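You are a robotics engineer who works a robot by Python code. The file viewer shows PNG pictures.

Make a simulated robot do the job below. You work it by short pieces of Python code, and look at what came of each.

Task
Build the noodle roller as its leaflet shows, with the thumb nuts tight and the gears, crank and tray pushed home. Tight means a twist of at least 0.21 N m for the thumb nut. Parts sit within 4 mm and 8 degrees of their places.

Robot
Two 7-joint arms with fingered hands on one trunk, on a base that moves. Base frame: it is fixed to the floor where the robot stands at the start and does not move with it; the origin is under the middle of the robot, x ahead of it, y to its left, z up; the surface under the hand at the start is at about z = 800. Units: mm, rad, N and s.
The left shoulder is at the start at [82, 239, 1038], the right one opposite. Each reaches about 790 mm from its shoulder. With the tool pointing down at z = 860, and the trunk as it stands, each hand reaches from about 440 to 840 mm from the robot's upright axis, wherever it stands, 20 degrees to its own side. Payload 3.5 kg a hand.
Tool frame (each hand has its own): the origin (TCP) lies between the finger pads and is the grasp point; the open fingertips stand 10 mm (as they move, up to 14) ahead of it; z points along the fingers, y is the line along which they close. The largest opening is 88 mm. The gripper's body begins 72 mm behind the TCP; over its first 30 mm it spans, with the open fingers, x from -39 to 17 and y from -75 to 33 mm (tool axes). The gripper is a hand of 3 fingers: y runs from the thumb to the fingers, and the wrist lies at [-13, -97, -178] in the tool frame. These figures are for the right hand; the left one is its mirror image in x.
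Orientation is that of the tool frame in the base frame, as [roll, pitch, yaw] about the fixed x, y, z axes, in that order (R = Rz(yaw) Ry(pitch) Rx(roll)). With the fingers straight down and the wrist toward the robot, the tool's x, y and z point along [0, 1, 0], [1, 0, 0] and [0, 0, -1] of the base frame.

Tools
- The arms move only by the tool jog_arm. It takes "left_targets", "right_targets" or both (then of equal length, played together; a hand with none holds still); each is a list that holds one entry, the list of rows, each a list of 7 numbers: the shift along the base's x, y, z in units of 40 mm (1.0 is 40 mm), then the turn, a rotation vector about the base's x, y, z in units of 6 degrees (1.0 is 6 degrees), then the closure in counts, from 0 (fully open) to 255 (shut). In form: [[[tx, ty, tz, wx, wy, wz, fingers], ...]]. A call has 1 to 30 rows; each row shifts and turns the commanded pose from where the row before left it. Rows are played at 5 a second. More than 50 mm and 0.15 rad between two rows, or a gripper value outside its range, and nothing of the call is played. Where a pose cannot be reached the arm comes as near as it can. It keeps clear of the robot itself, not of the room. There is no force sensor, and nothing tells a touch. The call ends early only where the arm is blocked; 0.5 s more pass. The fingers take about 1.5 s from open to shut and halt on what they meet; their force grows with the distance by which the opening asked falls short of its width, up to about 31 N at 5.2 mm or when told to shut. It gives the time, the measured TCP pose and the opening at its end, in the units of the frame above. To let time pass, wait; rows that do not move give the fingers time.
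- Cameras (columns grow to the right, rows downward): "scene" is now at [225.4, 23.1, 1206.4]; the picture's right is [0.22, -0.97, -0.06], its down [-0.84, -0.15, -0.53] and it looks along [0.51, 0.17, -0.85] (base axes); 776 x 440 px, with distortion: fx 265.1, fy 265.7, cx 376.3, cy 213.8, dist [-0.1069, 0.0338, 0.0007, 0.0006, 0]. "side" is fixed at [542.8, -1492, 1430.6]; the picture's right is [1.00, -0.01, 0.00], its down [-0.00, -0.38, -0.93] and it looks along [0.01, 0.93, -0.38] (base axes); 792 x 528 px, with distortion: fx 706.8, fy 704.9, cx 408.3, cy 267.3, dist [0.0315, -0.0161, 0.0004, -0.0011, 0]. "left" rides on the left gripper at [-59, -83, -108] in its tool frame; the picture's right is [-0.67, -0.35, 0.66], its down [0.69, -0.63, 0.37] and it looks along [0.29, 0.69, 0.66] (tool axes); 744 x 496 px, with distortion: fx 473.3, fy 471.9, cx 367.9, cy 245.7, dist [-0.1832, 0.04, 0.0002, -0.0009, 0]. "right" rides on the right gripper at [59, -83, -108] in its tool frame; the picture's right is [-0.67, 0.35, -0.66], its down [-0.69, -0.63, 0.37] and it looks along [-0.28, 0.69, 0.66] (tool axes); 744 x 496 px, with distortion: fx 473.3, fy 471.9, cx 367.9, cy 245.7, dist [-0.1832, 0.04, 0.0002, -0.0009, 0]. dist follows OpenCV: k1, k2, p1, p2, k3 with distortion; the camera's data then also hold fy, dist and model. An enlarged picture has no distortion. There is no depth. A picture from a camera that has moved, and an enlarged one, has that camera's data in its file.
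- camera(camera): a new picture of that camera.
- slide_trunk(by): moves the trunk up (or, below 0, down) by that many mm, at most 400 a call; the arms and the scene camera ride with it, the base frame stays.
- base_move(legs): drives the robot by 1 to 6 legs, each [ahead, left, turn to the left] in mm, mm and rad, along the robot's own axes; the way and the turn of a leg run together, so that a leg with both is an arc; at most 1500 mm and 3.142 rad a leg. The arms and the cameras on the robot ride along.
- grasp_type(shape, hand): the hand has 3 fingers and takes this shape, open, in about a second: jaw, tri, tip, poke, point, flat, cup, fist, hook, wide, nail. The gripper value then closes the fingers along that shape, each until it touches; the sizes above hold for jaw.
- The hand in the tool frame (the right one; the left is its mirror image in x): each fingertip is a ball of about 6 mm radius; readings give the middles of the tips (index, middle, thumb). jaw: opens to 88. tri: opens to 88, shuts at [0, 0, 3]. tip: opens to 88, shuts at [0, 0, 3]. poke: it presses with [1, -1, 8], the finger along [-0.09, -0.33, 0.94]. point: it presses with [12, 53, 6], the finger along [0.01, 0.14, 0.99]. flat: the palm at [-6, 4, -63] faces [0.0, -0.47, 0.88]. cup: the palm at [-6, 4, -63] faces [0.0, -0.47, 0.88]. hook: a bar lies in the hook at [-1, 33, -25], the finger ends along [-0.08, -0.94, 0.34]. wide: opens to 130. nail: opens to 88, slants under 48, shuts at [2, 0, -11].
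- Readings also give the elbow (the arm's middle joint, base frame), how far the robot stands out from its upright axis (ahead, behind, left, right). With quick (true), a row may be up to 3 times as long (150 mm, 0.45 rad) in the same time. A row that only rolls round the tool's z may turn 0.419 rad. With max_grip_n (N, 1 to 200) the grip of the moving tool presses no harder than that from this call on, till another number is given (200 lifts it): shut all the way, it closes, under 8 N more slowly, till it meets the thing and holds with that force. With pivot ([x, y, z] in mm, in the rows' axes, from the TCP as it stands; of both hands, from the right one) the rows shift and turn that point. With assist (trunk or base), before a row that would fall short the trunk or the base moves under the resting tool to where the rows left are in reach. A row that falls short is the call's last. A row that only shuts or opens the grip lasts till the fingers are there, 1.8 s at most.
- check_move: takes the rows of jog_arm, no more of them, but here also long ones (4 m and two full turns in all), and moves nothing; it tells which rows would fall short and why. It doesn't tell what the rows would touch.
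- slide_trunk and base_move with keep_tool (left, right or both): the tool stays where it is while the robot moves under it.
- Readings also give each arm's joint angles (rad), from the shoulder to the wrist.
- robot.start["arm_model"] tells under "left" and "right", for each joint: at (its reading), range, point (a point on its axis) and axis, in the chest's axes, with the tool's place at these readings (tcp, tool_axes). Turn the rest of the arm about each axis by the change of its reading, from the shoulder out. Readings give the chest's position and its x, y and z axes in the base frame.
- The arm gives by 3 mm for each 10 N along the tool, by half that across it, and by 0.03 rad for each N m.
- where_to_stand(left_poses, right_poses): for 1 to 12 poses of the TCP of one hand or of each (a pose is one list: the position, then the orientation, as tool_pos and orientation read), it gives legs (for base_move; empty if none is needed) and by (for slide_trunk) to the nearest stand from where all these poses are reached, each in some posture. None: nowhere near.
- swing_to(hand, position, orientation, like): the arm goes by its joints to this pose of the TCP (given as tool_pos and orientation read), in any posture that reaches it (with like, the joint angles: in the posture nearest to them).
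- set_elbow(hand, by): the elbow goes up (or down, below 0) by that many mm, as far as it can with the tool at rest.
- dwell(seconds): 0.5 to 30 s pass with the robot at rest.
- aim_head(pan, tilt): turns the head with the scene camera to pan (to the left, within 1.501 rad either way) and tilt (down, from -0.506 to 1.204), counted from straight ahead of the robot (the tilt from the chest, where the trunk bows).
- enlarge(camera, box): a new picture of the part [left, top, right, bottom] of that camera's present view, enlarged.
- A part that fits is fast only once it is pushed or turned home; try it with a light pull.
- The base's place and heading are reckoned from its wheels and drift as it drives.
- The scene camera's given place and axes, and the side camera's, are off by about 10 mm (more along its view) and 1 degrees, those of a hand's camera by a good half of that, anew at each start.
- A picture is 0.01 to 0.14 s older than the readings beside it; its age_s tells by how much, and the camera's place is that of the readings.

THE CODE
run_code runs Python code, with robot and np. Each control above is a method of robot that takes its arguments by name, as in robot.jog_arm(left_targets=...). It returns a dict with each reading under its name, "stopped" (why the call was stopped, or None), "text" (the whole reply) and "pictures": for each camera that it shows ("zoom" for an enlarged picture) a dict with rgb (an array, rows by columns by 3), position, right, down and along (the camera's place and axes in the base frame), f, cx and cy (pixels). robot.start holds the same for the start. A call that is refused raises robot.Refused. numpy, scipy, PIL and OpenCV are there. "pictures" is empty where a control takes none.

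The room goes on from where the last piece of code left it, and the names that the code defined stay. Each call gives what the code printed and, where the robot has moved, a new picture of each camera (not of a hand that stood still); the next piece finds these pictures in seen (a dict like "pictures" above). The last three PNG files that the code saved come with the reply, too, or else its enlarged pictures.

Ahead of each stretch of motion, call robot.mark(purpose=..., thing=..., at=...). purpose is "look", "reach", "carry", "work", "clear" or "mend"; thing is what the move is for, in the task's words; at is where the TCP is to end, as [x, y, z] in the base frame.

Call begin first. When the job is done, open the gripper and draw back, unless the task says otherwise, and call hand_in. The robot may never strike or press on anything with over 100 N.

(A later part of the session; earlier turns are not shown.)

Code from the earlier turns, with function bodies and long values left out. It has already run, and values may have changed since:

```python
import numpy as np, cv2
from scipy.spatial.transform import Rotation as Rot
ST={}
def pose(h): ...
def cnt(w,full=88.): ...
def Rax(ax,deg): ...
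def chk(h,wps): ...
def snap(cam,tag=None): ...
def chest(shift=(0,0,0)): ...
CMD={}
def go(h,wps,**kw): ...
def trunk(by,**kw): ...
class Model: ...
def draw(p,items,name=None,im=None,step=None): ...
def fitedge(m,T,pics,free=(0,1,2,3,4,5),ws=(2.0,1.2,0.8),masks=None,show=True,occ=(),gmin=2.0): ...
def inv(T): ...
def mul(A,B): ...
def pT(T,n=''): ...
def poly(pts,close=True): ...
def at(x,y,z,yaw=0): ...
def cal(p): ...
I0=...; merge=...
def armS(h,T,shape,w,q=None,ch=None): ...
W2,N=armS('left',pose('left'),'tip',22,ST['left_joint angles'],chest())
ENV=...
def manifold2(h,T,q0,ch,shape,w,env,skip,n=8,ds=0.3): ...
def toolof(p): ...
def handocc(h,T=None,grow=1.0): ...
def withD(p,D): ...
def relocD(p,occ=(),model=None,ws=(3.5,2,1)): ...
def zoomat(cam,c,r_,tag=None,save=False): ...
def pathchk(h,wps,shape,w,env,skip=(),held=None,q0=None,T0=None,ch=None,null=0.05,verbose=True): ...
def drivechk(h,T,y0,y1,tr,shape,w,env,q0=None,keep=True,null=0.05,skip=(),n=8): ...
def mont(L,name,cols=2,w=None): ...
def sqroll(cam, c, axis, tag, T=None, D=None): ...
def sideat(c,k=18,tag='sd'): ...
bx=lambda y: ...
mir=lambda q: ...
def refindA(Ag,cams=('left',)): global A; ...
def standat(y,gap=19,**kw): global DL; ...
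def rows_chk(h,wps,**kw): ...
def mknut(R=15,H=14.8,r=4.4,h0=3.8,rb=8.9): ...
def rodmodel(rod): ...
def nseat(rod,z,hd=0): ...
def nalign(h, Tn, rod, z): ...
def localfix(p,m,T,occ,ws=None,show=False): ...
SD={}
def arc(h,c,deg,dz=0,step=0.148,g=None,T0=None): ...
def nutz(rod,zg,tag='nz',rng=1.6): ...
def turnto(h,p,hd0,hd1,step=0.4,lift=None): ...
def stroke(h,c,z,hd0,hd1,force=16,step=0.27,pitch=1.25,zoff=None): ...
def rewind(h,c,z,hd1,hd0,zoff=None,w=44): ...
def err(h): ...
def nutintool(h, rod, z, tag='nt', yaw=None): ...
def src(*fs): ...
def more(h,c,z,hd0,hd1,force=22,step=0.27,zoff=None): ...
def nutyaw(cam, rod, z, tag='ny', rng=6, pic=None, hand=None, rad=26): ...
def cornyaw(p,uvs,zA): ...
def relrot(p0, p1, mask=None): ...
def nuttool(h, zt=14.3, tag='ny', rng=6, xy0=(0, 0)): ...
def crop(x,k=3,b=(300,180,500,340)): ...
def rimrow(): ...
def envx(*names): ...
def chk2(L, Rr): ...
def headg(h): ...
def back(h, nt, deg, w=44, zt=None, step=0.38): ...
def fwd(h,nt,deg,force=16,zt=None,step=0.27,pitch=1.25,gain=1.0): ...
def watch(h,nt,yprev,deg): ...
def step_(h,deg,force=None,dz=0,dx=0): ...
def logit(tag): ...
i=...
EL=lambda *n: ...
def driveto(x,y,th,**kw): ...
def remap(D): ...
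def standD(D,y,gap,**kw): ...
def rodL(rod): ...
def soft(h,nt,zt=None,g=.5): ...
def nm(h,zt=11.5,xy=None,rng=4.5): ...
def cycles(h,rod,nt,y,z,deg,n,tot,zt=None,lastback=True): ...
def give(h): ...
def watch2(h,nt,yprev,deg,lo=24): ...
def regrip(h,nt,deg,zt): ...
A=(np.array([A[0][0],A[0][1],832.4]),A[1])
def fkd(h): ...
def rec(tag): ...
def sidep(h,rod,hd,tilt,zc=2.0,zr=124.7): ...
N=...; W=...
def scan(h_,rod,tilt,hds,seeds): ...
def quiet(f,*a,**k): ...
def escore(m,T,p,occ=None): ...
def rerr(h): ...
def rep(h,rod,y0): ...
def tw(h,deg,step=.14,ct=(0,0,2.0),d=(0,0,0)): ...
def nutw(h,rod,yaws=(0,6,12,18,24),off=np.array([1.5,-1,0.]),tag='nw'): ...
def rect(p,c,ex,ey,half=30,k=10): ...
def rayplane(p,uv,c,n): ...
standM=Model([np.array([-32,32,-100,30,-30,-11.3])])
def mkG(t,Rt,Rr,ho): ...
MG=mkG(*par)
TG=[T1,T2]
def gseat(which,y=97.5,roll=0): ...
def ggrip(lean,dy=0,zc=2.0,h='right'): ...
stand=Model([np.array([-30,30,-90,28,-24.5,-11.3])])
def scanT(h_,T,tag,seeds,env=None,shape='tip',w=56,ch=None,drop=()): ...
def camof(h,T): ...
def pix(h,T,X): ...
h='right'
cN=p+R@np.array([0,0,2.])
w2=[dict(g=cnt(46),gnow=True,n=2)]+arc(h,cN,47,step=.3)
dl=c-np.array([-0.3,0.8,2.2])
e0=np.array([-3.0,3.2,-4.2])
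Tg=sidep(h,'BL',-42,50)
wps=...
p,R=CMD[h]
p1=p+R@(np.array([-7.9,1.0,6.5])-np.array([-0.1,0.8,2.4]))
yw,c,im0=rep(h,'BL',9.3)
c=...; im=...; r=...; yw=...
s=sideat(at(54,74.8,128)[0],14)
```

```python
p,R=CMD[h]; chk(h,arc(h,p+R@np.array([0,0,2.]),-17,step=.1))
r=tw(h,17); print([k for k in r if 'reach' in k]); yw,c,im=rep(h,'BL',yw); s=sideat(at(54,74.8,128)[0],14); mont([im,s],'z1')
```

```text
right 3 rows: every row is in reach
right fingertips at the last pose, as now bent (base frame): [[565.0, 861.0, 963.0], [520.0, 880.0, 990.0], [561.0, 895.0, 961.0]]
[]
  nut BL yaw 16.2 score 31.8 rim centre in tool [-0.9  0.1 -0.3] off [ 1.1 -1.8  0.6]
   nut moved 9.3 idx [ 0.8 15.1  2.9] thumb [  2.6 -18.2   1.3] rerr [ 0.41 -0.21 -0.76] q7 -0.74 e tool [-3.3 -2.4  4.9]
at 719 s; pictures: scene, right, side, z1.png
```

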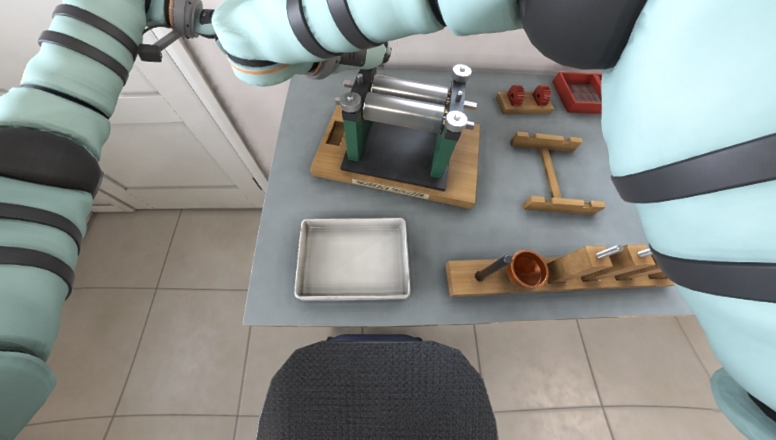

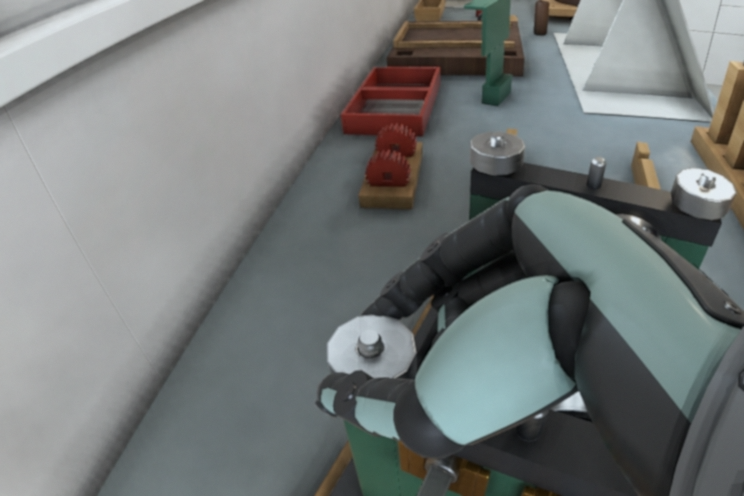

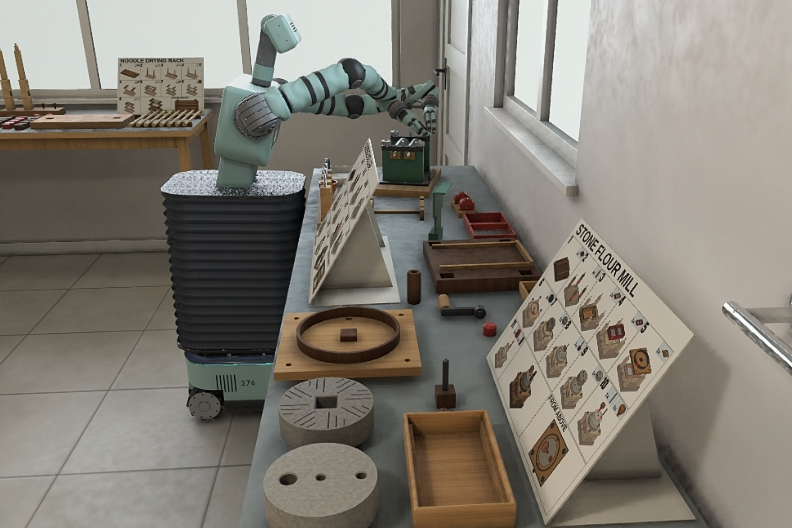

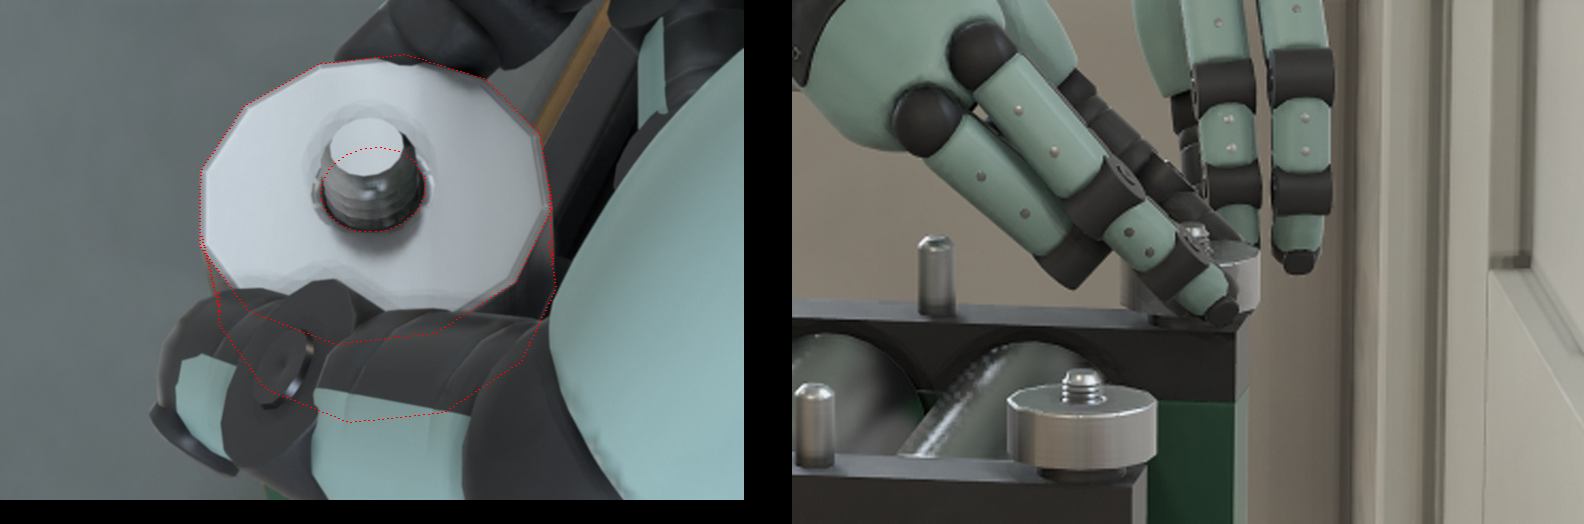

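```python
p,R=CMD[h]; GG=ggrip(25,0,3.5); Tg=mul(TG[0],GG); e0=np.array([-2.5,3.,-4.5]); hov=Tg[0]-e0-Tg[1][:,2]*12+[0,0,32]
from scipy.spatial.transform import Slerp
def slerpR(Ra,Rb,t): return Rot.from_rotvec(Rot.from_matrix(Rb@Ra.T).as_rotvec()*t).as_matrix()@Ra
wps=[dict(g=cnt(50),gnow=True),dict(p=p+[0,0,35]-R[:,2]*4,v=22),dict(p=[600,760,1015],R=slerpR(R,Tg[1],.45),v=40,w=.145),dict(p=[665,620,975],R=slerpR(R,Tg[1],.85),g=cnt(64),v=40,w=.145),dict(p=hov,R=Tg[1],v=30,w=.12)]
pathchk(h,wps,'tip',50,ENV); chk(h,wps)
```

```text
wp 0 [563. 880. 964.] (5.0, 'asm', 'ttip')  m 0.43 e 0 [ 2.31  0.18 -1.95  1.18 -2.44  2.14 -0.56] [ 331.  722. 1175.]
  wp 1 [ 560.  880. 1002.] (11.0, 'asm', 'ttip')  m 0.46 e 0 [ 2.41  0.19 -1.99  1.18 -2.34  2.12 -0.6 ] [ 318.  722. 1203.]
  wp 2 [ 600.  760. 1015.] (27.9, 'asm', 'ttip')  m 0.45 e 0 [ 2.5   0.68 -2.12  1.63 -2.3   1.63 -1.27] [ 327.  584. 1261.]
  wp 3 [665. 620. 975.] (31.6, 'asm', 'ttip')  m 0.43 e 0 [ 2.31  1.01 -2.1   1.51 -2.21  1.19 -2.28] [ 338.  477. 1217.]
  wp 4 [686. 572. 876.] (30.4, 'gears', 'ttip')  m 0.46 e 0 [ 2.07  1.   -2.09  1.38 -2.19  0.99 -2.55] [ 360.  467. 1160.]
right 9 rows: every row is in reach
right fingertips at the last pose, as now bent (base frame): [[698.0, 575.0, 875.0], [678.0, 586.0, 925.0], [665.0, 571.0, 874.0]]
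at 719 s; pictures: scene, side
```

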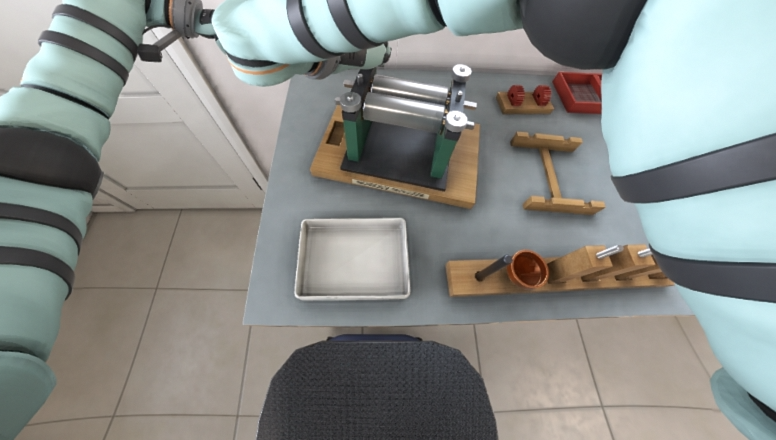

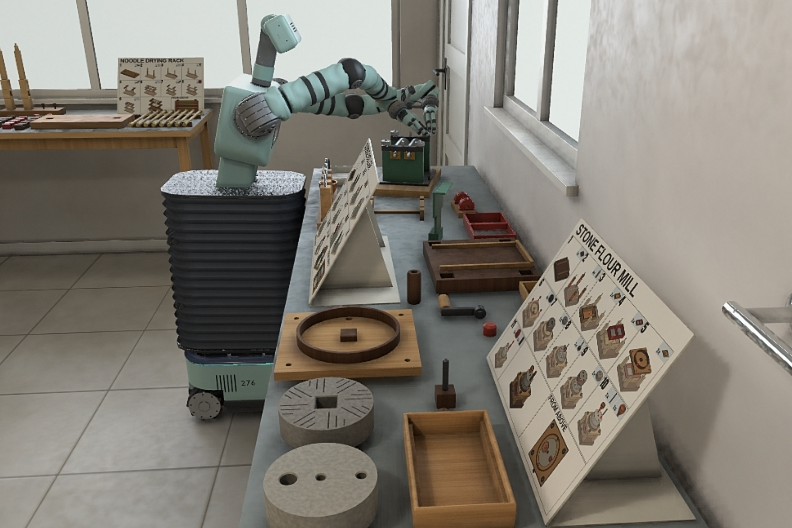

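```python
robot.mark(purpose='reach',thing='gear',at=[float(v) for v in Tg[0]])
r=go(h,wps,max_grip_n=16,quiet=True); print(r['stopped'],[k for k in r if 'reach' in k],ST['right_joint angles']); err(h)
def gearm(h,T,cams=None,occ=(),free=(0,1,2,4,5),tag='gm',rad=34):
    a=cal(zoomat(h,T[0],rad,tag)); Tq=toolof(a); ho=handocc(h,Tq)
    T=fitedge(MG,T,[a],free=(0,1,2),ws=(4,2.5),occ=[ho]+list(occ),show=False); T=fitedge(MG,T,[a],free=free,ws=(1.5,.8,.5),occ=[ho]+list(occ))
    return T,Tq,draw(a,[(MG,T)])
T,Tq,im=gearm(h,TG[0],occ=[(standM,TG[0])]); pT(T,'gear by hand cam'); pT(TG[0],'before')
s=withD(sideat(TG[0][0]+[0,0,25],13,'gsd'),mul(A,SD['rel'])); mont([im,s],'z1'); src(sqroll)
```

```text
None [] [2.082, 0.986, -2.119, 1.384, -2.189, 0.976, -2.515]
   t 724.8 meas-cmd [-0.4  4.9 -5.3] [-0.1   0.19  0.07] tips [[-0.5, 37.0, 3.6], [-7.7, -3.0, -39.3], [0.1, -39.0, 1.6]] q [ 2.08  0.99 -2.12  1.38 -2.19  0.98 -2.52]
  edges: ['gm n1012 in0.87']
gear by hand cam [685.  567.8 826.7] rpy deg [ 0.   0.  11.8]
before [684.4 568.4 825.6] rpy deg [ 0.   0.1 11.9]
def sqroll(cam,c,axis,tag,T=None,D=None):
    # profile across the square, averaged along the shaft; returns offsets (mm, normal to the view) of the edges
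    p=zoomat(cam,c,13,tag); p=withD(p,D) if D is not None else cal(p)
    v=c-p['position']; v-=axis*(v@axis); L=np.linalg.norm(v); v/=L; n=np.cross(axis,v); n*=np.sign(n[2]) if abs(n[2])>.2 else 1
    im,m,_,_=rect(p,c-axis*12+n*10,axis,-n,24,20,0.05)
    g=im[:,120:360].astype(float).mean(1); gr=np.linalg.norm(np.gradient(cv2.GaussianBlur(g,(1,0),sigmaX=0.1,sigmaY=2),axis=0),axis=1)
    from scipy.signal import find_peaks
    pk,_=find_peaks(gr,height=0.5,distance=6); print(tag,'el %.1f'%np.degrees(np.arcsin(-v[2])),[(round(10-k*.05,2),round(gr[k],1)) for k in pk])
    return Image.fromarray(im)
at 725 s; pictures: scene, right, side, z1.png
```

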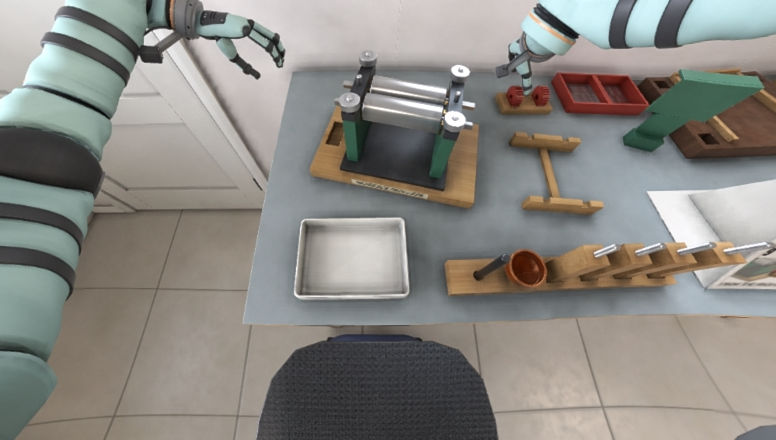

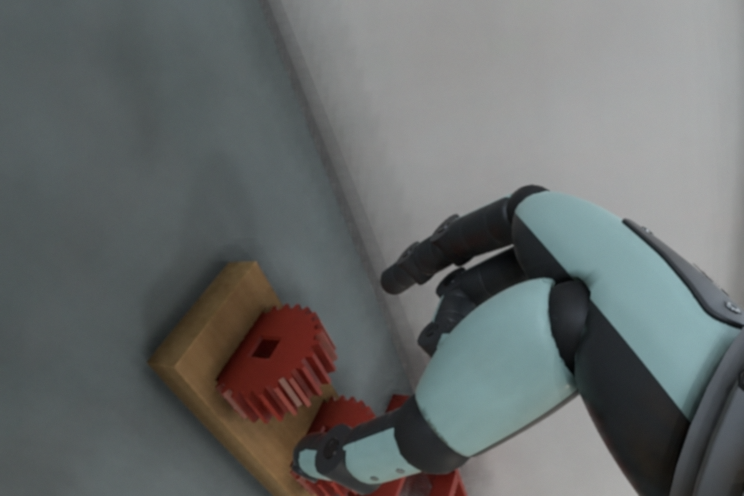

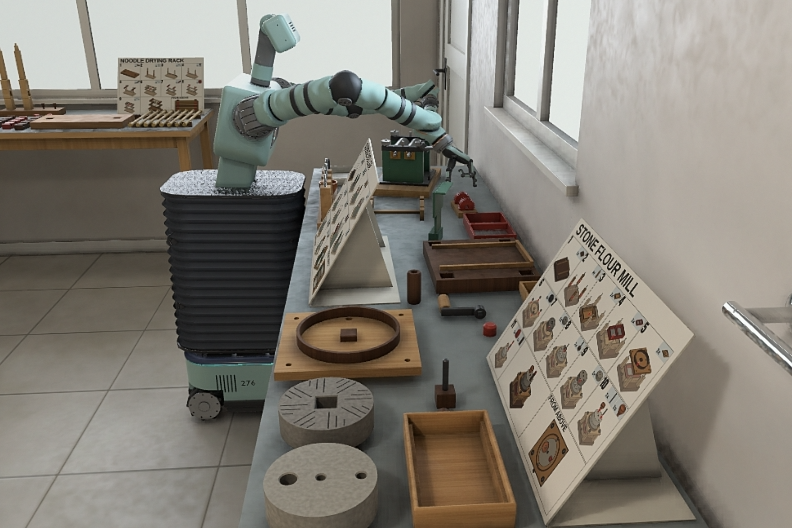

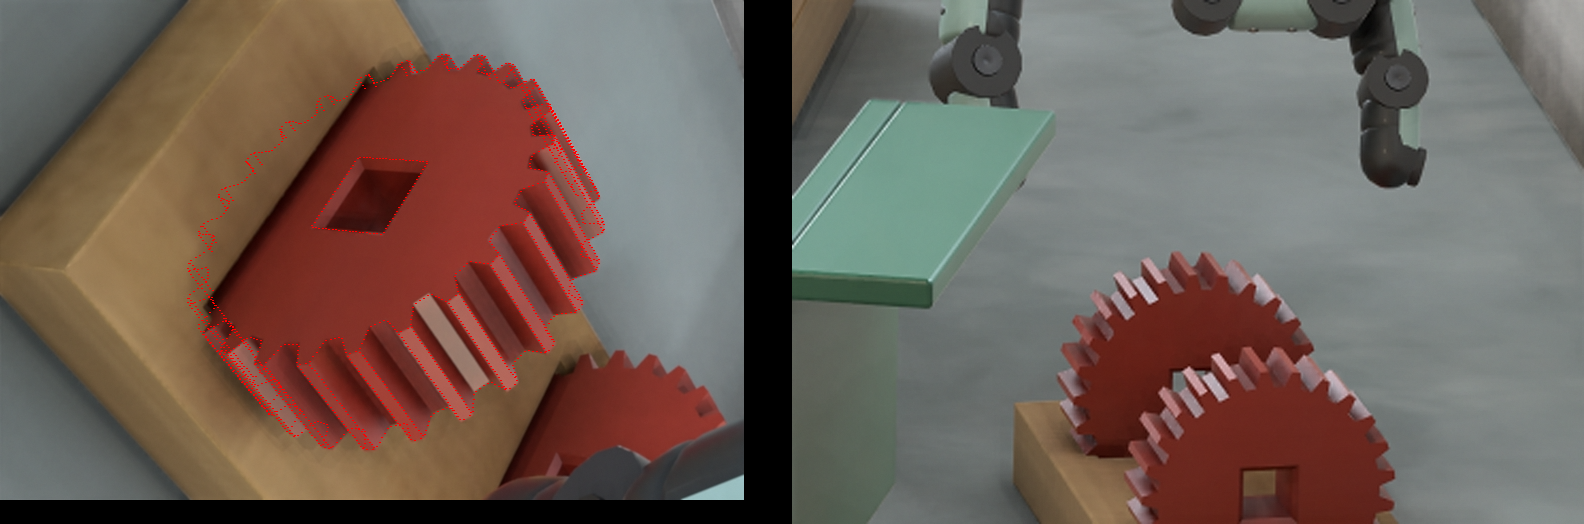

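```python
rectp=rect
def mkSq(s=4.15,c=.9,L=19.8):
    E=[]; sq=lambda a,y: [np.array([i*a,y,j*a]) for i,j in ((1,1),(-1,1),(-1,-1),(1,-1))]
    E+=poly(sq(s,-c))+poly(sq(s-c,0))+[(a,b) for a,b in zip(sq(s,-c),sq(s,-L))]+[(a,b) for a,b in zip(sq(s,-c),sq(s-c,0))]
    m=Model([],E,[]); m.boxes=[np.array([-s+.03,s-.03,-L,-c-.02,-s+.03,s-.03])]; return m
MSQ=mkSq()
def sqT(which,roll,side=1): return mul(at(23.1 if which=='B' else -22.3,109.3*side,91.8),(np.zeros(3),Rax([0,1,0],roll)@(np.eye(3) if side>0 else Rax([0,0,1],180))))
def rollof(T): R=A[1].T@T[1]; return np.degrees(np.arctan2(R[0,2],R[2,2]))
lf=snap('left','sq_lf'); Dl=relocD(lf,[handocc('left')],ws=(7,4,2,1))
ims=[]; SQ={}
for wh,r0 in (('B',-10),('F',9)):
    p_=withD(zoomat('left',sqT(wh,0)[0],15,'sq'+wh),Dl)
    T=fitedge(MSQ,sqT(wh,r0),[p_],free=(0,2,4),ws=(1.5,.8,.4,.25),prior=(3,3,3,.1,.3,.1)); SQ[wh]=rollof(T); print(wh,'roll %.1f'%SQ[wh],mul(inv(A),T)[0].round(1)); ims.append(draw(p_,[(MSQ,T)]))
mont(ims,'z1')
```

```text
edges: ['sqB n142 in0.99']
B roll -11.4 [ 23.  109.3  91.7]
  edges: ['sqF n149 in0.98']
F roll 11.1 [-21.3 109.4  91.3]
at 725 s; pictures: z1.png
```

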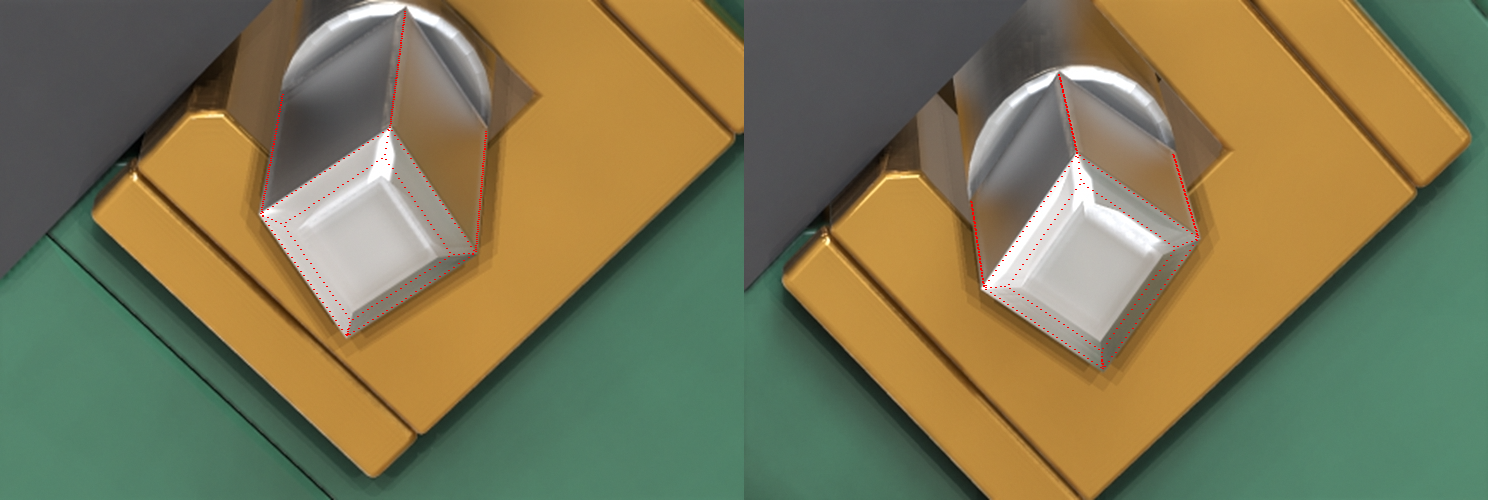

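```python
SQX={'B':(23.0,91.7),'F':(-21.4,91.4)}
T=(np.array([684.9,567.9,826.4]),TG[0][1]); TG[0]=T
Td=mul(T,GG); p,R=CMD[h]; p1=p+(Td[0]-Tq[0]); print(p1-p)
r=go(h,[dict(p=p1-Td[1][:,2]*5+[0,0,8],v=20),dict(p=p1+[0,0,.5],v=8)],quiet=True); err(h)
T,Tq,im=gearm(h,TG[0],occ=[(standM,TG[0])]); H=mul(inv(Tq),T); print('gear in tool',H[0].round(1),'tips in gear',((np.array(ST[h+'_fingertips'])-H[0])@H[1]).round(1).tolist())
s=withD(sideat(TG[0][0]+[0,0,10],11,'gsd'),mul(A,SD['rel'])); sc=zoomat('scene',TG[0][0]+[0,0,10],45); mont([im,s,sc],'z1')
```

```text
[  0.8    -5.648 -42.82 ]
   t 725.8 meas-cmd [-0.2  5.2 -5.4] [-0.21  0.17  0.07] tips [[-0.5, 37.0, 3.6], [-7.7, -3.0, -39.3], [0.1, -39.0, 1.6]] q [ 1.99  0.96 -2.12  1.35 -2.26  0.92 -2.43]
  edges: ['gm n686 in0.88']
gear in tool [ 0.8 -0.3  3.3] tips in gear [[37.3, -1.0, 0.1], [-2.6, 10.4, 42.1], [-38.7, -0.2, 1.9]]
at 726 s; pictures: scene, right, side, z1.png
```

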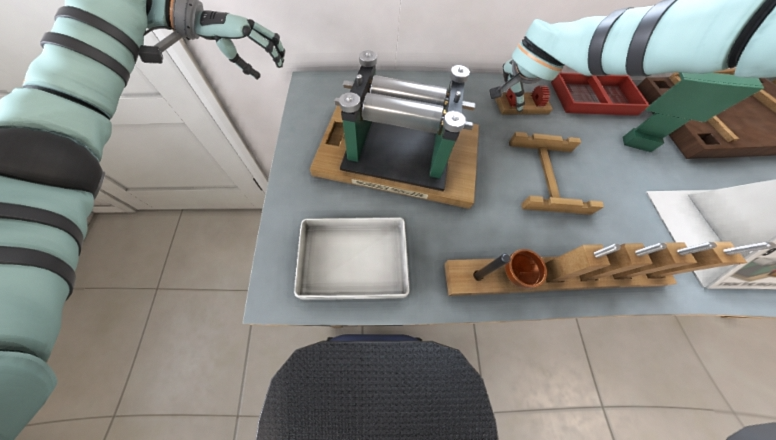

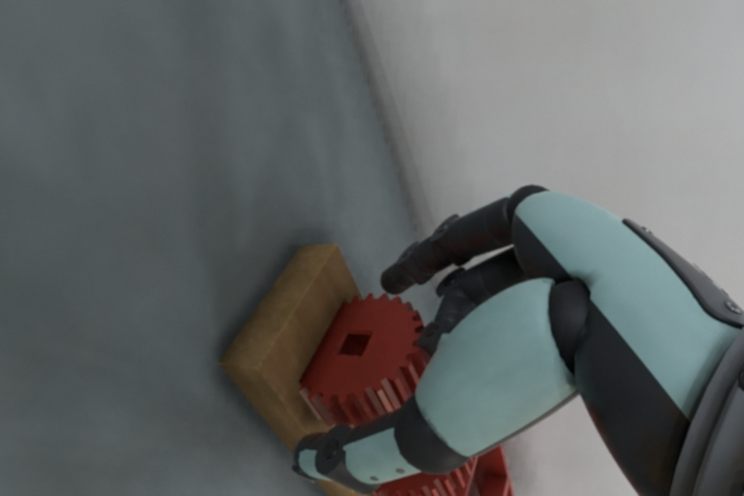

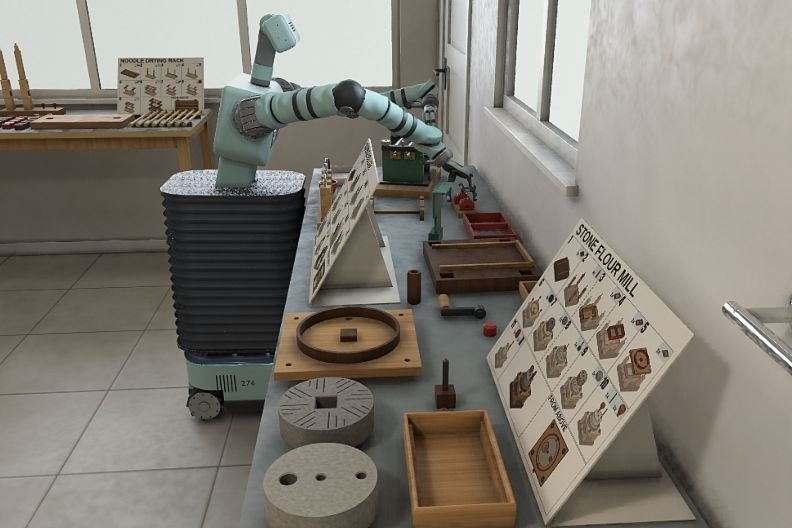

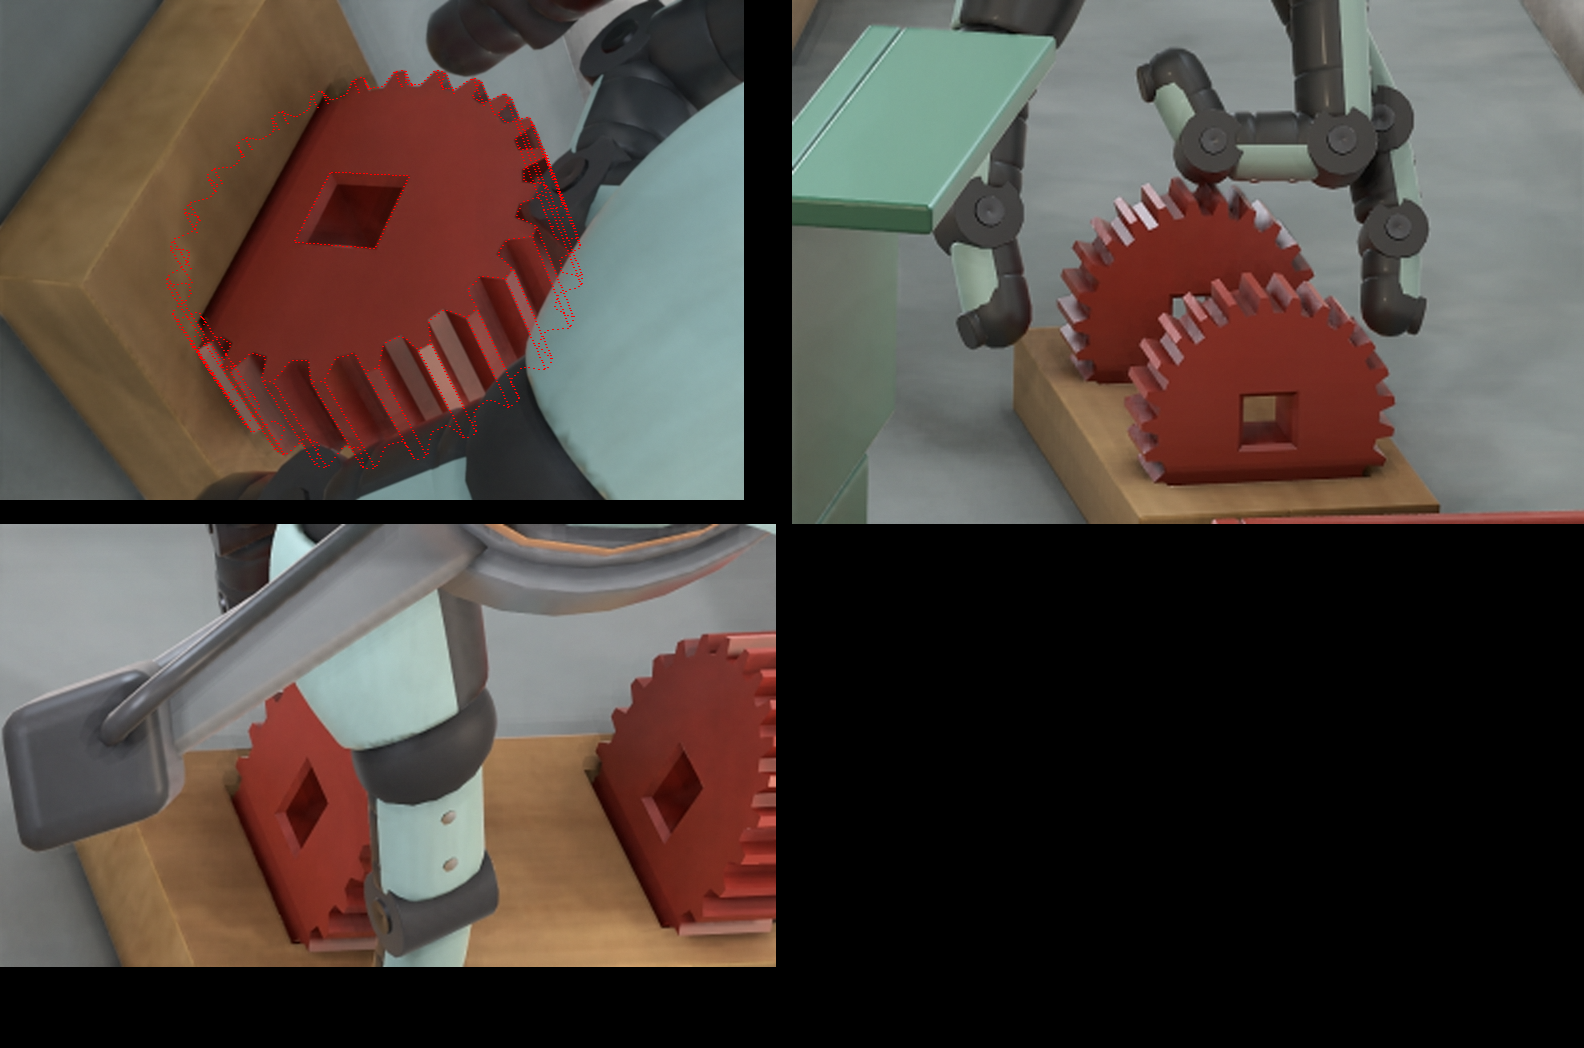

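```python
p,R=CMD[h]
r=go(h,[dict(p=p+R[:,0]*.6,g=255,gnow=True),dict(g=255,gnow=True),dict(g=255,gnow=True,n=1)],max_grip_n=18,quiet=True); err(h)
robot.mark(purpose='carry',thing='gear',at=[float(v) for v in mul(gseat('B'),GG)[0]])
r=go(h,[dict(d=[0,0,16],v=8),dict(d=[0,0,24],v=20)],quiet=True); err(h)
T0=mul(pose(h),H); T,Tq,im=gearm(h,T0,free=(0,1,2,3,4,5)); H=mul(inv(Tq),T); pT(mul(H,GG),'dev from plan'); print('gear in tool',H[0].round(1),'tips in gear',((np.array(ST[h+'_fingertips'])-H[0])@H[1]).round(1).tolist())
s=withD(sideat(T[0],11,'gsd'),mul(A,SD['rel'])); mont([im,s],'z1')
```

```text
t 728.1 meas-cmd [-0.1  4.6 -4.8] [-0.1   0.19  0.07] tips [[1.1, 21.6, 3.0], [-7.3, -2.7, -44.7], [-0.5, -27.9, 2.2]] q [ 1.99  0.96 -2.12  1.36 -2.26  0.92 -2.43]
   t 729.3 meas-cmd [-1.   4.7 -3. ] [-0.08  0.09  0.17] tips [[2.6, 23.4, 3.2], [-7.3, -1.8, -48.7], [-0.5, -27.9, 2.2]] q [ 2.08  1.   -2.12  1.38 -2.19  0.96 -2.52]
  edges: ['gm n865 in0.79']
dev from plan [ 2.2 -1.  -0.9] rpy deg [-2.7  0.6 -0.1]
gear in tool [ 2.3 -0.9  2.6] tips in gear [[24.2, -0.5, -1.7], [1.4, 13.5, 50.4], [-27.0, -1.8, 2.7]]
at 729 s; pictures: scene, right, side, z1.png
```

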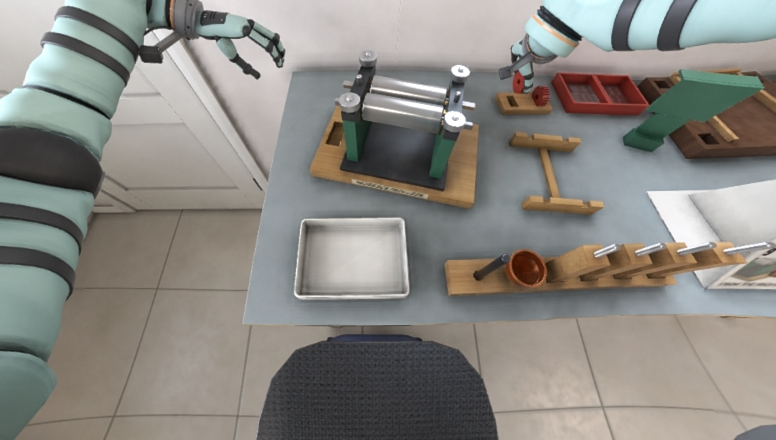

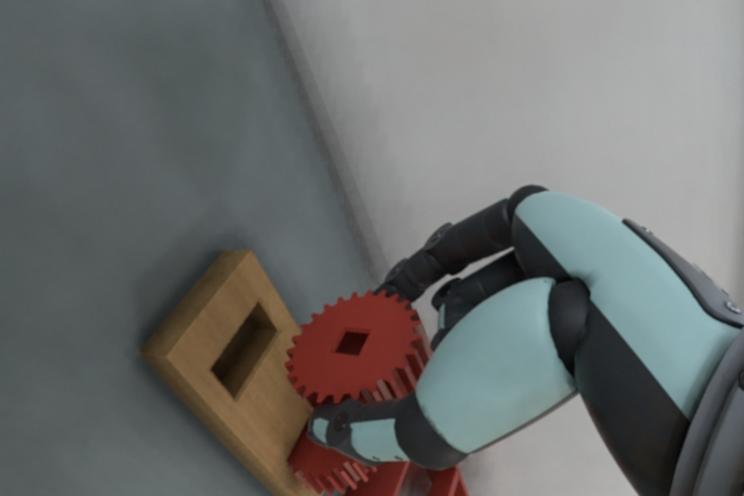

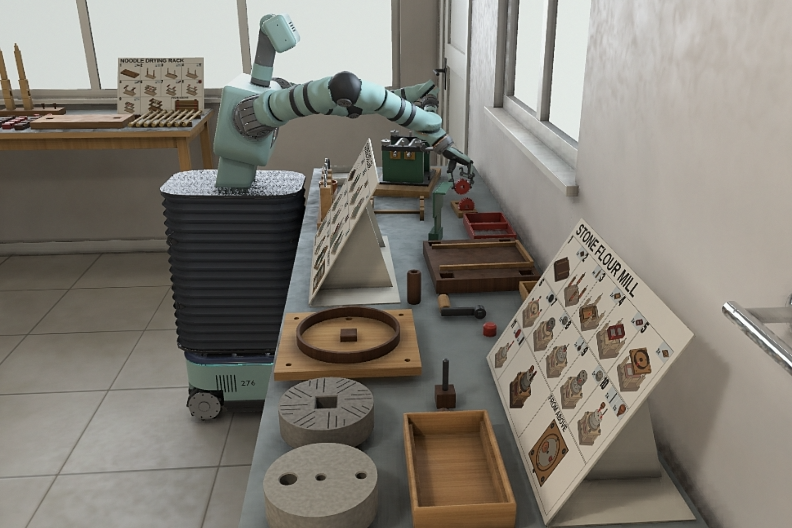

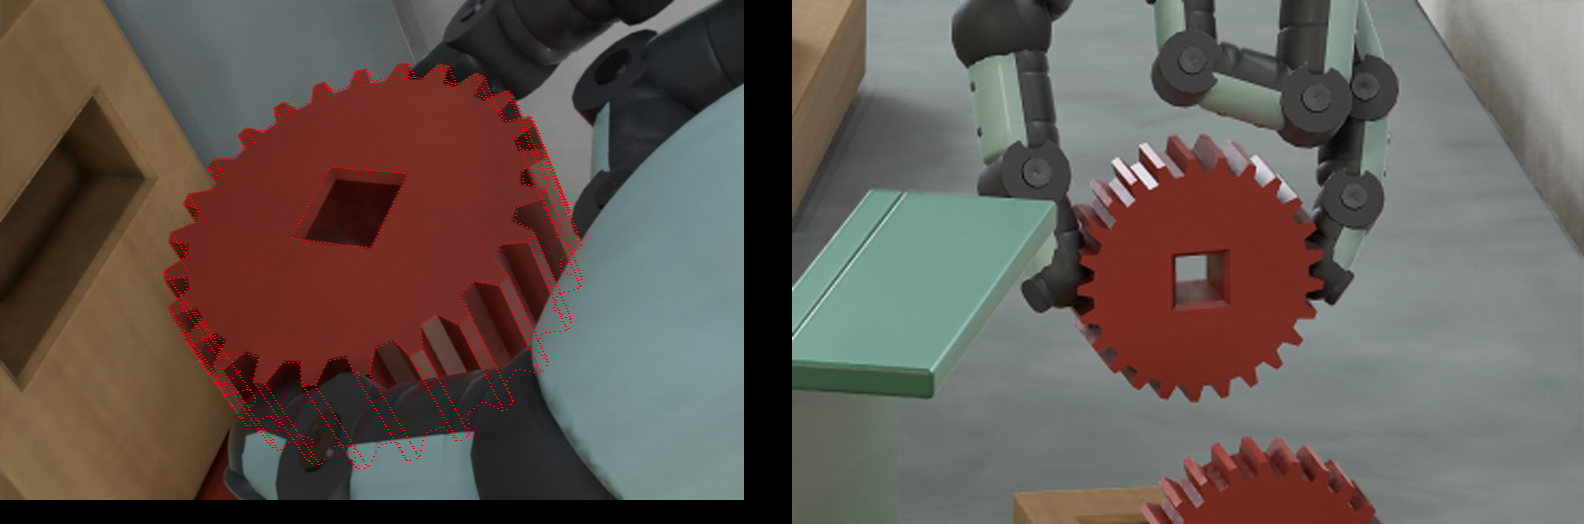

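```python
def gseat(which,y=97.5,roll=None): return mul(at(SQX[which][0],y,SQX[which][1]),(np.zeros(3),Rax([0,1,0],SQ[which] if roll is None else roll)))
GS=np.array([[16*np.cos(t),0,16*np.sin(t),9] for t in np.linspace(0,2*np.pi,12,endpoint=False)])
ENV['gears']=(merge((stand,I0),(Model([],[],[(1,np.zeros(3),23.9,-8,8)]),mul(inv(TG[0]),TG[1]))),TG[0])
e0=np.array([-2.,3.5,-4.]); Th=mul(gseat('B',128),inv(H)); p,R=CMD[h]
wps=[dict(p=[670,600,965],v=40),dict(p=[625,700,1018],R=slerpR(R,Th[1],.4),v=42),dict(p=[570,880,1020],R=slerpR(R,Th[1],.9),v=42),dict(p=Th[0]-e0+[6,4,55],R=Th[1],v=35),dict(p=Th[0]-e0,v=20)]
pathchk(h,wps,'tip',46,ENV,held=(GS,H)); chk(h,wps)
W,N=armS('left',pose('left'),'jaw',42); W2,N2=armS(h,Th,'tip',46,np.array([2.4,.1,-2.1,1.1,-2.1,1.7,-2.2])); d_=np.linalg.norm(W[:,None,:3]-W2[None,:,:3],axis=2)-W[:,None,3]-W2[None,:,3]; i,j=np.unravel_index(d_.argmin(),d_.shape); print(d_.min(),N[i],N2[j])
```

```text
wp 0 [670. 600. 965.] (43.0, 'asm', 'cam') (41.6, 'gears', 'part') m 0.30 e 0 [ 2.25  1.01 -2.08  1.41 -2.09  1.15 -2.7 ] [ 341.  474. 1206.]
  wp 1 [ 625.  700. 1018.] (64.0, 'asm', 'ttip') (62.8, 'asm', 'part') m 0.32 e 0 [ 2.41  0.81 -2.05  1.45 -2.13  1.45 -2.53] [ 335.  541. 1243.]
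  wp 2 [ 570.  880. 1020.] (45.3, 'asm', 'ttip') (26.5, 'asm', 'part') m 0.49 e 0 [ 2.45  0.23 -2.03  0.99 -2.06  1.77 -2.46] [ 312.  711. 1218.]
  wp 3 [546. 940. 987.] (37.0, 'asm', 'itip') (15.7, 'asm', 'part') m 0.37 e 0 [ 2.39 -0.03 -2.05  0.71 -2.05  1.85 -2.5 ] [ 291.  771. 1170.]
  wp 4 [540. 936. 932.] (27.7, 'asm', 'itip') (27.2, 'asm', 'part') m 0.38 e 0 [ 2.33 -0.02 -2.05  0.83 -2.09  1.79 -2.33] [ 301.  767. 1154.]
right 7 rows: right hand would fall short: row 6 (row 6: the arm would meet the robot's body; short by 37.0 mm and 0.017 rad; another posture of the arm reaches the last pose; with assist the robot looks for a place from which the rows are in reach)
right fingertips at the last pose, as now bent (base frame): [[563.0, 933.0, 930.0], [532.0, 951.0, 976.0], [512.0, 938.0, 924.0]]
Traceback (most recent call last):
  File "code349", line 7, in <module>
    W,N=armS('left',pose('left'),'jaw',42); W2,N2=armS(h,Th,'tip',46,np.array([2.4,.1,-2.1,1.1,-2.1,1.7,-2.2])); d_=np.linalg.norm(W[:,None,:3]-W2[None,:,:3],axis=2)-W[:,None,3]-W2[None,:,3]; i,j=np.unravel_index(d_.argmin(),d_.shape); print(d_.min(),N[i],N2[j])
                                                  ~~~~^^^^^^^^^^^^^^^^^^^^^^^^^^^^^^^^^^^^^^^^^^^^^^^^^^^^^^^^^
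TypeError: 'NoneType' object is not subscriptable
at 729 s; pictures: scene, side
```

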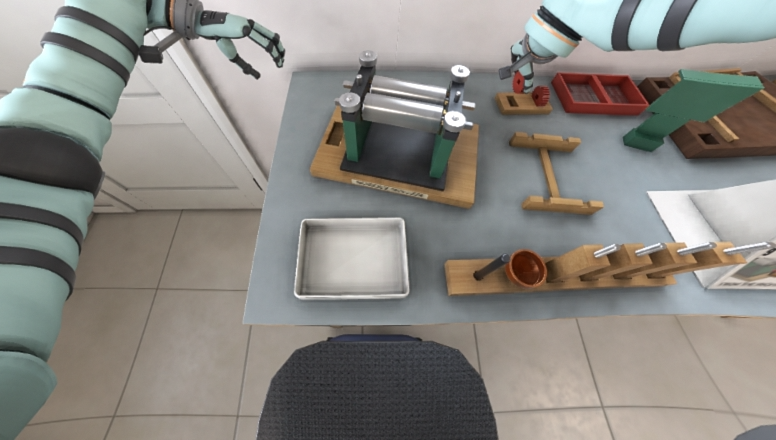

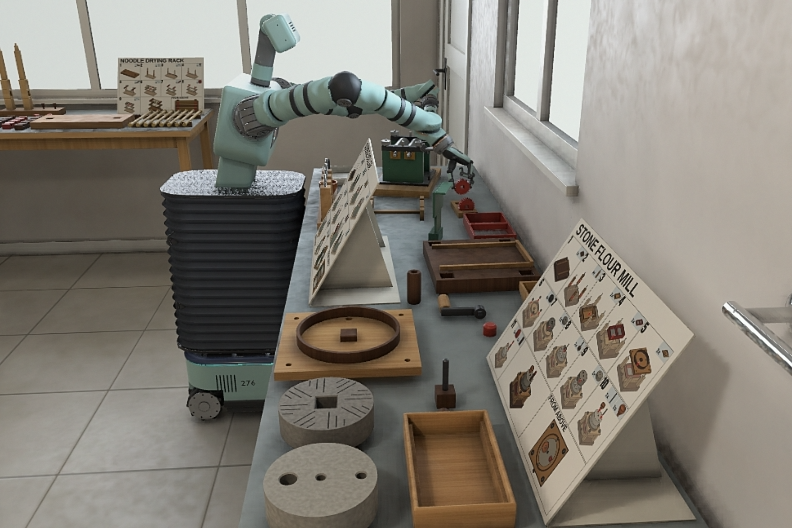

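```python
Th_F=mul(gseat('F',128),inv(H))
def mani(h,T,q0,ch=None,n=7,ds=.25,shape='tip',w=46,env=None):
    ch=ch or chest(); manifold2(h,T,np.array(q0),ch,shape,w,env or ENV,(),n=n,ds=ds)
mani(h,Th,[2.33,-.02,-2.05,.83,-2.09,1.79,-2.33]); print(); mani(h,Th_F,[2.33,-.02,-2.05,.83,-2.09,1.79,-2.33])
for dy in (60,100,140):
    ch=chest((0,dy,0)); print('shift',dy)
    for tag,T_i,q0 in (('B',Th,[2.3,0,-2,.9,-2.1,1.8,-2.3]),('F',Th_F,[2.3,0,-2,.9,-2.1,1.8,-2.3]),('g2',mul(TG[1],GG),ST['right_joint angles'])): scanT(h,T_i,'   '+tag,[q0],ch=ch,w=46)
print([ (j['range']) for j in robot.start['arm_model']['right']['joints']] if 'joints' in robot.start['arm_model']['right'] else robot.start['arm_model']['right'].keys())
```

```text
[ 2.15  0.02 -1.69  0.82 -2.63  2.06 -2.5 ] m 0.23 [ 323.  753. 1119.] [(32.7, 'asm', 'ttip'), (98.9, 'posts', 'upper')]
    [ 2.21  0.   -1.81  0.82 -2.45  1.97 -2.43] m 0.41 [ 316.  758. 1131.] [(32.7, 'asm', 'ttip'), (105.0, 'posts', 'upper')]
    [ 2.26 -0.01 -1.93  0.82 -2.27  1.88 -2.38] m 0.39 [ 309.  763. 1141.] [(32.7, 'asm', 'ttip'), (110.3, 'posts', 'upper')]
    [ 2.32 -0.04 -2.05  0.81 -2.09  1.79 -2.33] m 0.36 [ 300.  770. 1150.] [(32.7, 'asm', 'ttip'), (114.3, 'table', 'ttip')]
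    [ 2.37 -0.07 -2.18  0.81 -1.9   1.71 -2.3 ] m 0.33 [ 290.  778. 1157.] [(32.7, 'asm', 'ttip'), (114.3, 'table', 'ttip')]
    [ 2.42 -0.11 -2.31  0.81 -1.72  1.62 -2.28] m 0.25 [ 279.  786. 1162.] [(32.7, 'asm', 'ttip'), (114.3, 'table', 'ttip')]
    [ 2.47 -0.16 -2.44  0.81 -1.53  1.54 -2.28] m 0.12 [ 267.  795. 1165.] [(32.7, 'asm', 'ttip'), (114.3, 'table', 'ttip')]

    [ 2.1  -0.02 -1.44  0.64 -2.64  2.26 -2.88] m 0.12 [ 321.  758. 1108.] [(31.3, 'asm', 'itip'), (95.3, 'posts', 'upper')]
    [ 2.14 -0.01 -1.56  0.64 -2.46  2.18 -2.82] m 0.18 [ 318.  760. 1117.] [(31.3, 'asm', 'itip'), (99.7, 'posts', 'upper')]
    [ 2.19 -0.01 -1.69  0.64 -2.27  2.1  -2.77] m 0.23 [ 314.  762. 1126.] [(31.3, 'asm', 'itip'), (104.3, 'posts', 'upper')]
    [ 2.24 -0.02 -1.82  0.64 -2.08  2.02 -2.73] m 0.27 [ 308.  766. 1135.] [(31.3, 'asm', 'itip'), (108.5, 'posts', 'upper')]
    [ 2.28 -0.04 -1.96  0.64 -1.89  1.95 -2.71] m 0.29 [ 302.  770. 1142.] [(31.3, 'asm', 'itip'), (110.7, 'table', 'itip')]
    [ 2.33 -0.06 -2.1   0.64 -1.71  1.88 -2.69] m 0.31 [ 295.  775. 1149.] [(31.3, 'asm', 'itip'), (110.7, 'table', 'itip')]
    [ 2.37 -0.09 -2.24  0.64 -1.52  1.81 -2.69] m 0.31 [ 287.  781. 1153.] [(31.3, 'asm', 'itip'), (110.7, 'table', 'itip')]
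    [ 2.41 -0.13 -2.38  0.63 -1.33  1.76 -2.7 ] m 0.18 [ 279.  788. 1156.] [(31.3, 'asm', 'itip'), (110.7, 'table', 'itip')]
shift 60
   B m0.50 [ 2.4  0.2 -2.1  1.2 -2.1  1.7 -2.1] el [ 321.  777. 1194.] asm:ttip:33 table:ttip:114 posts:upper:135
   F m0.52 [ 2.3  0.2 -1.9  1.1 -1.9  1.8 -2.5] el [ 331.  765. 1189.] asm:itip:31 table:itip:111 posts:upper:131
   g2 m0.32 [ 1.9  1.2 -2.1  1.2 -2.1  0.7 -2.7] el [ 343.  474. 1120.] gears:itip:-2 table:itip:19 cradle:cam:63
shift 100
   B m0.49 [ 2.4  0.3 -2.1  1.4 -2.2  1.7 -2.1] el [ 330.  783. 1212.] asm:ttip:33 table:ttip:114 spindle:upper:148
   F m0.60 [ 2.3  0.4 -1.9  1.3 -1.9  1.8 -2.4] el [ 341.  766. 1205.] asm:itip:31 table:itip:111 spindle:upper:145
   g2 m0.21 [ 1.8  1.2 -2.   1.2 -2.   0.7 -2.8] el [ 334.  499. 1116.] gears:itip:-2 table:itip:19 cradle:cam:63
shift 140
   B m0.48 [ 2.4  0.4 -2.1  1.6 -2.2  1.7 -2. ] el [ 337.  788. 1225.] asm:ttip:33 table:ttip:114 spindle:upper:153
   F m0.61 [ 2.3  0.5 -2.   1.5 -1.9  1.8 -2.4] el [ 347.  768. 1216.] asm:itip:31 table:itip:111 spindle:upper:149
   g2 m0.05 [ 1.8  1.2 -2.   1.1 -1.9  0.6 -3. ] el [ 327.  527. 1109.] gears:itip:-2 table:itip:19 cradle:cam:63
dict_keys(['at', 'range', 'point', 'axis', 'slides', 'tcp', 'tool_axes'])
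at 729 s; pictures: none, as the robot has not moved
```

```python
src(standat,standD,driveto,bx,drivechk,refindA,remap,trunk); print(bx(788),bx(873))
```

```text
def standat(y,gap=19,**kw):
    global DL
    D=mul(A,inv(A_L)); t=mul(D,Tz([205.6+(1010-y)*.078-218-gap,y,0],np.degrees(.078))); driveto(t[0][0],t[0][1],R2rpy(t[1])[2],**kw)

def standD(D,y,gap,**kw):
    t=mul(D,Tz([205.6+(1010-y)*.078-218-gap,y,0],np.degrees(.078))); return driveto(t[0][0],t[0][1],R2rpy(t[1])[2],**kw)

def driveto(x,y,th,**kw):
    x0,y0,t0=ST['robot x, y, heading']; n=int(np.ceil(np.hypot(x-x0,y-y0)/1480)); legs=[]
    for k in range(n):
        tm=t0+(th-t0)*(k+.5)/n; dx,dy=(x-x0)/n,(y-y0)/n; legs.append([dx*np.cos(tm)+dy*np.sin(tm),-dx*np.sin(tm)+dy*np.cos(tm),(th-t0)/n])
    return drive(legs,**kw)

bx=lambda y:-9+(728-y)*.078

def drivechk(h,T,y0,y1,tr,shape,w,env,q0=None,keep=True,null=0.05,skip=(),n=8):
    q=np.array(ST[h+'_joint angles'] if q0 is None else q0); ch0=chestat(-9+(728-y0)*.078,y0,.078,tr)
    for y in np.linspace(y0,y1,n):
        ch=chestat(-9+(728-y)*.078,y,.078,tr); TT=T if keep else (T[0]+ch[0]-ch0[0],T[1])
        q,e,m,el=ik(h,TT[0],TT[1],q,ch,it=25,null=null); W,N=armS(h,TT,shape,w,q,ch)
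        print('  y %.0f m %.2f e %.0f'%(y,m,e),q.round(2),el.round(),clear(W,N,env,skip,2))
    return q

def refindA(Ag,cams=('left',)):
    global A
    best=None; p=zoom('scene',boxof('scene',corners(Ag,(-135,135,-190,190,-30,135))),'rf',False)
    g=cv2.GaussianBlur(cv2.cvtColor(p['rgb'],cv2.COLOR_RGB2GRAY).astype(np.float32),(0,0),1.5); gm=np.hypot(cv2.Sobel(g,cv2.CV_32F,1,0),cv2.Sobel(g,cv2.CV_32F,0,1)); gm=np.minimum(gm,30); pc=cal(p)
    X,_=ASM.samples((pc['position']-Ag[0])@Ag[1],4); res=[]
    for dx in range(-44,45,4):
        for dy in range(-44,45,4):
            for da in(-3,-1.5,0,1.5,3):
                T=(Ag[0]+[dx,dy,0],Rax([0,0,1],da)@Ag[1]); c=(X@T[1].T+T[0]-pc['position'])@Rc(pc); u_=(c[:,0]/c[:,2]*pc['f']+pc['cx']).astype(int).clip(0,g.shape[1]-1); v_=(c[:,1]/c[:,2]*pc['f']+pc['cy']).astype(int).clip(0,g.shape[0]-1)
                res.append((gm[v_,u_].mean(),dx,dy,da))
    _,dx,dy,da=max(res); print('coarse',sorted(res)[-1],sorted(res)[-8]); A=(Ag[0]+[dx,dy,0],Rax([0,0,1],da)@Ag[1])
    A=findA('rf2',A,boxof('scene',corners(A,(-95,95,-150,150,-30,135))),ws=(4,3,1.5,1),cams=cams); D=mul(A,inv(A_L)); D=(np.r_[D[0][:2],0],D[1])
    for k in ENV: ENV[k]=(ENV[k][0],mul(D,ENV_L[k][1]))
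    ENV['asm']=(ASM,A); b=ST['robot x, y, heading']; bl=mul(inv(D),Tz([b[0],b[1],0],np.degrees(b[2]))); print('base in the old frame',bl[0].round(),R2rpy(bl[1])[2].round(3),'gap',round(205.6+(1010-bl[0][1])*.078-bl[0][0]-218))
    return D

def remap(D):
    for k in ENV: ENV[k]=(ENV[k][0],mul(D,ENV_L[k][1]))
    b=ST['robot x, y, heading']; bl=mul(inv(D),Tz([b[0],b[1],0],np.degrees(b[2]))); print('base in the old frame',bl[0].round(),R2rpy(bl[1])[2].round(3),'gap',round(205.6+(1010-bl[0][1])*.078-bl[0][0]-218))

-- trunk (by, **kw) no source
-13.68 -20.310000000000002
at 729 s; pictures: none, as the robot has not moved
```

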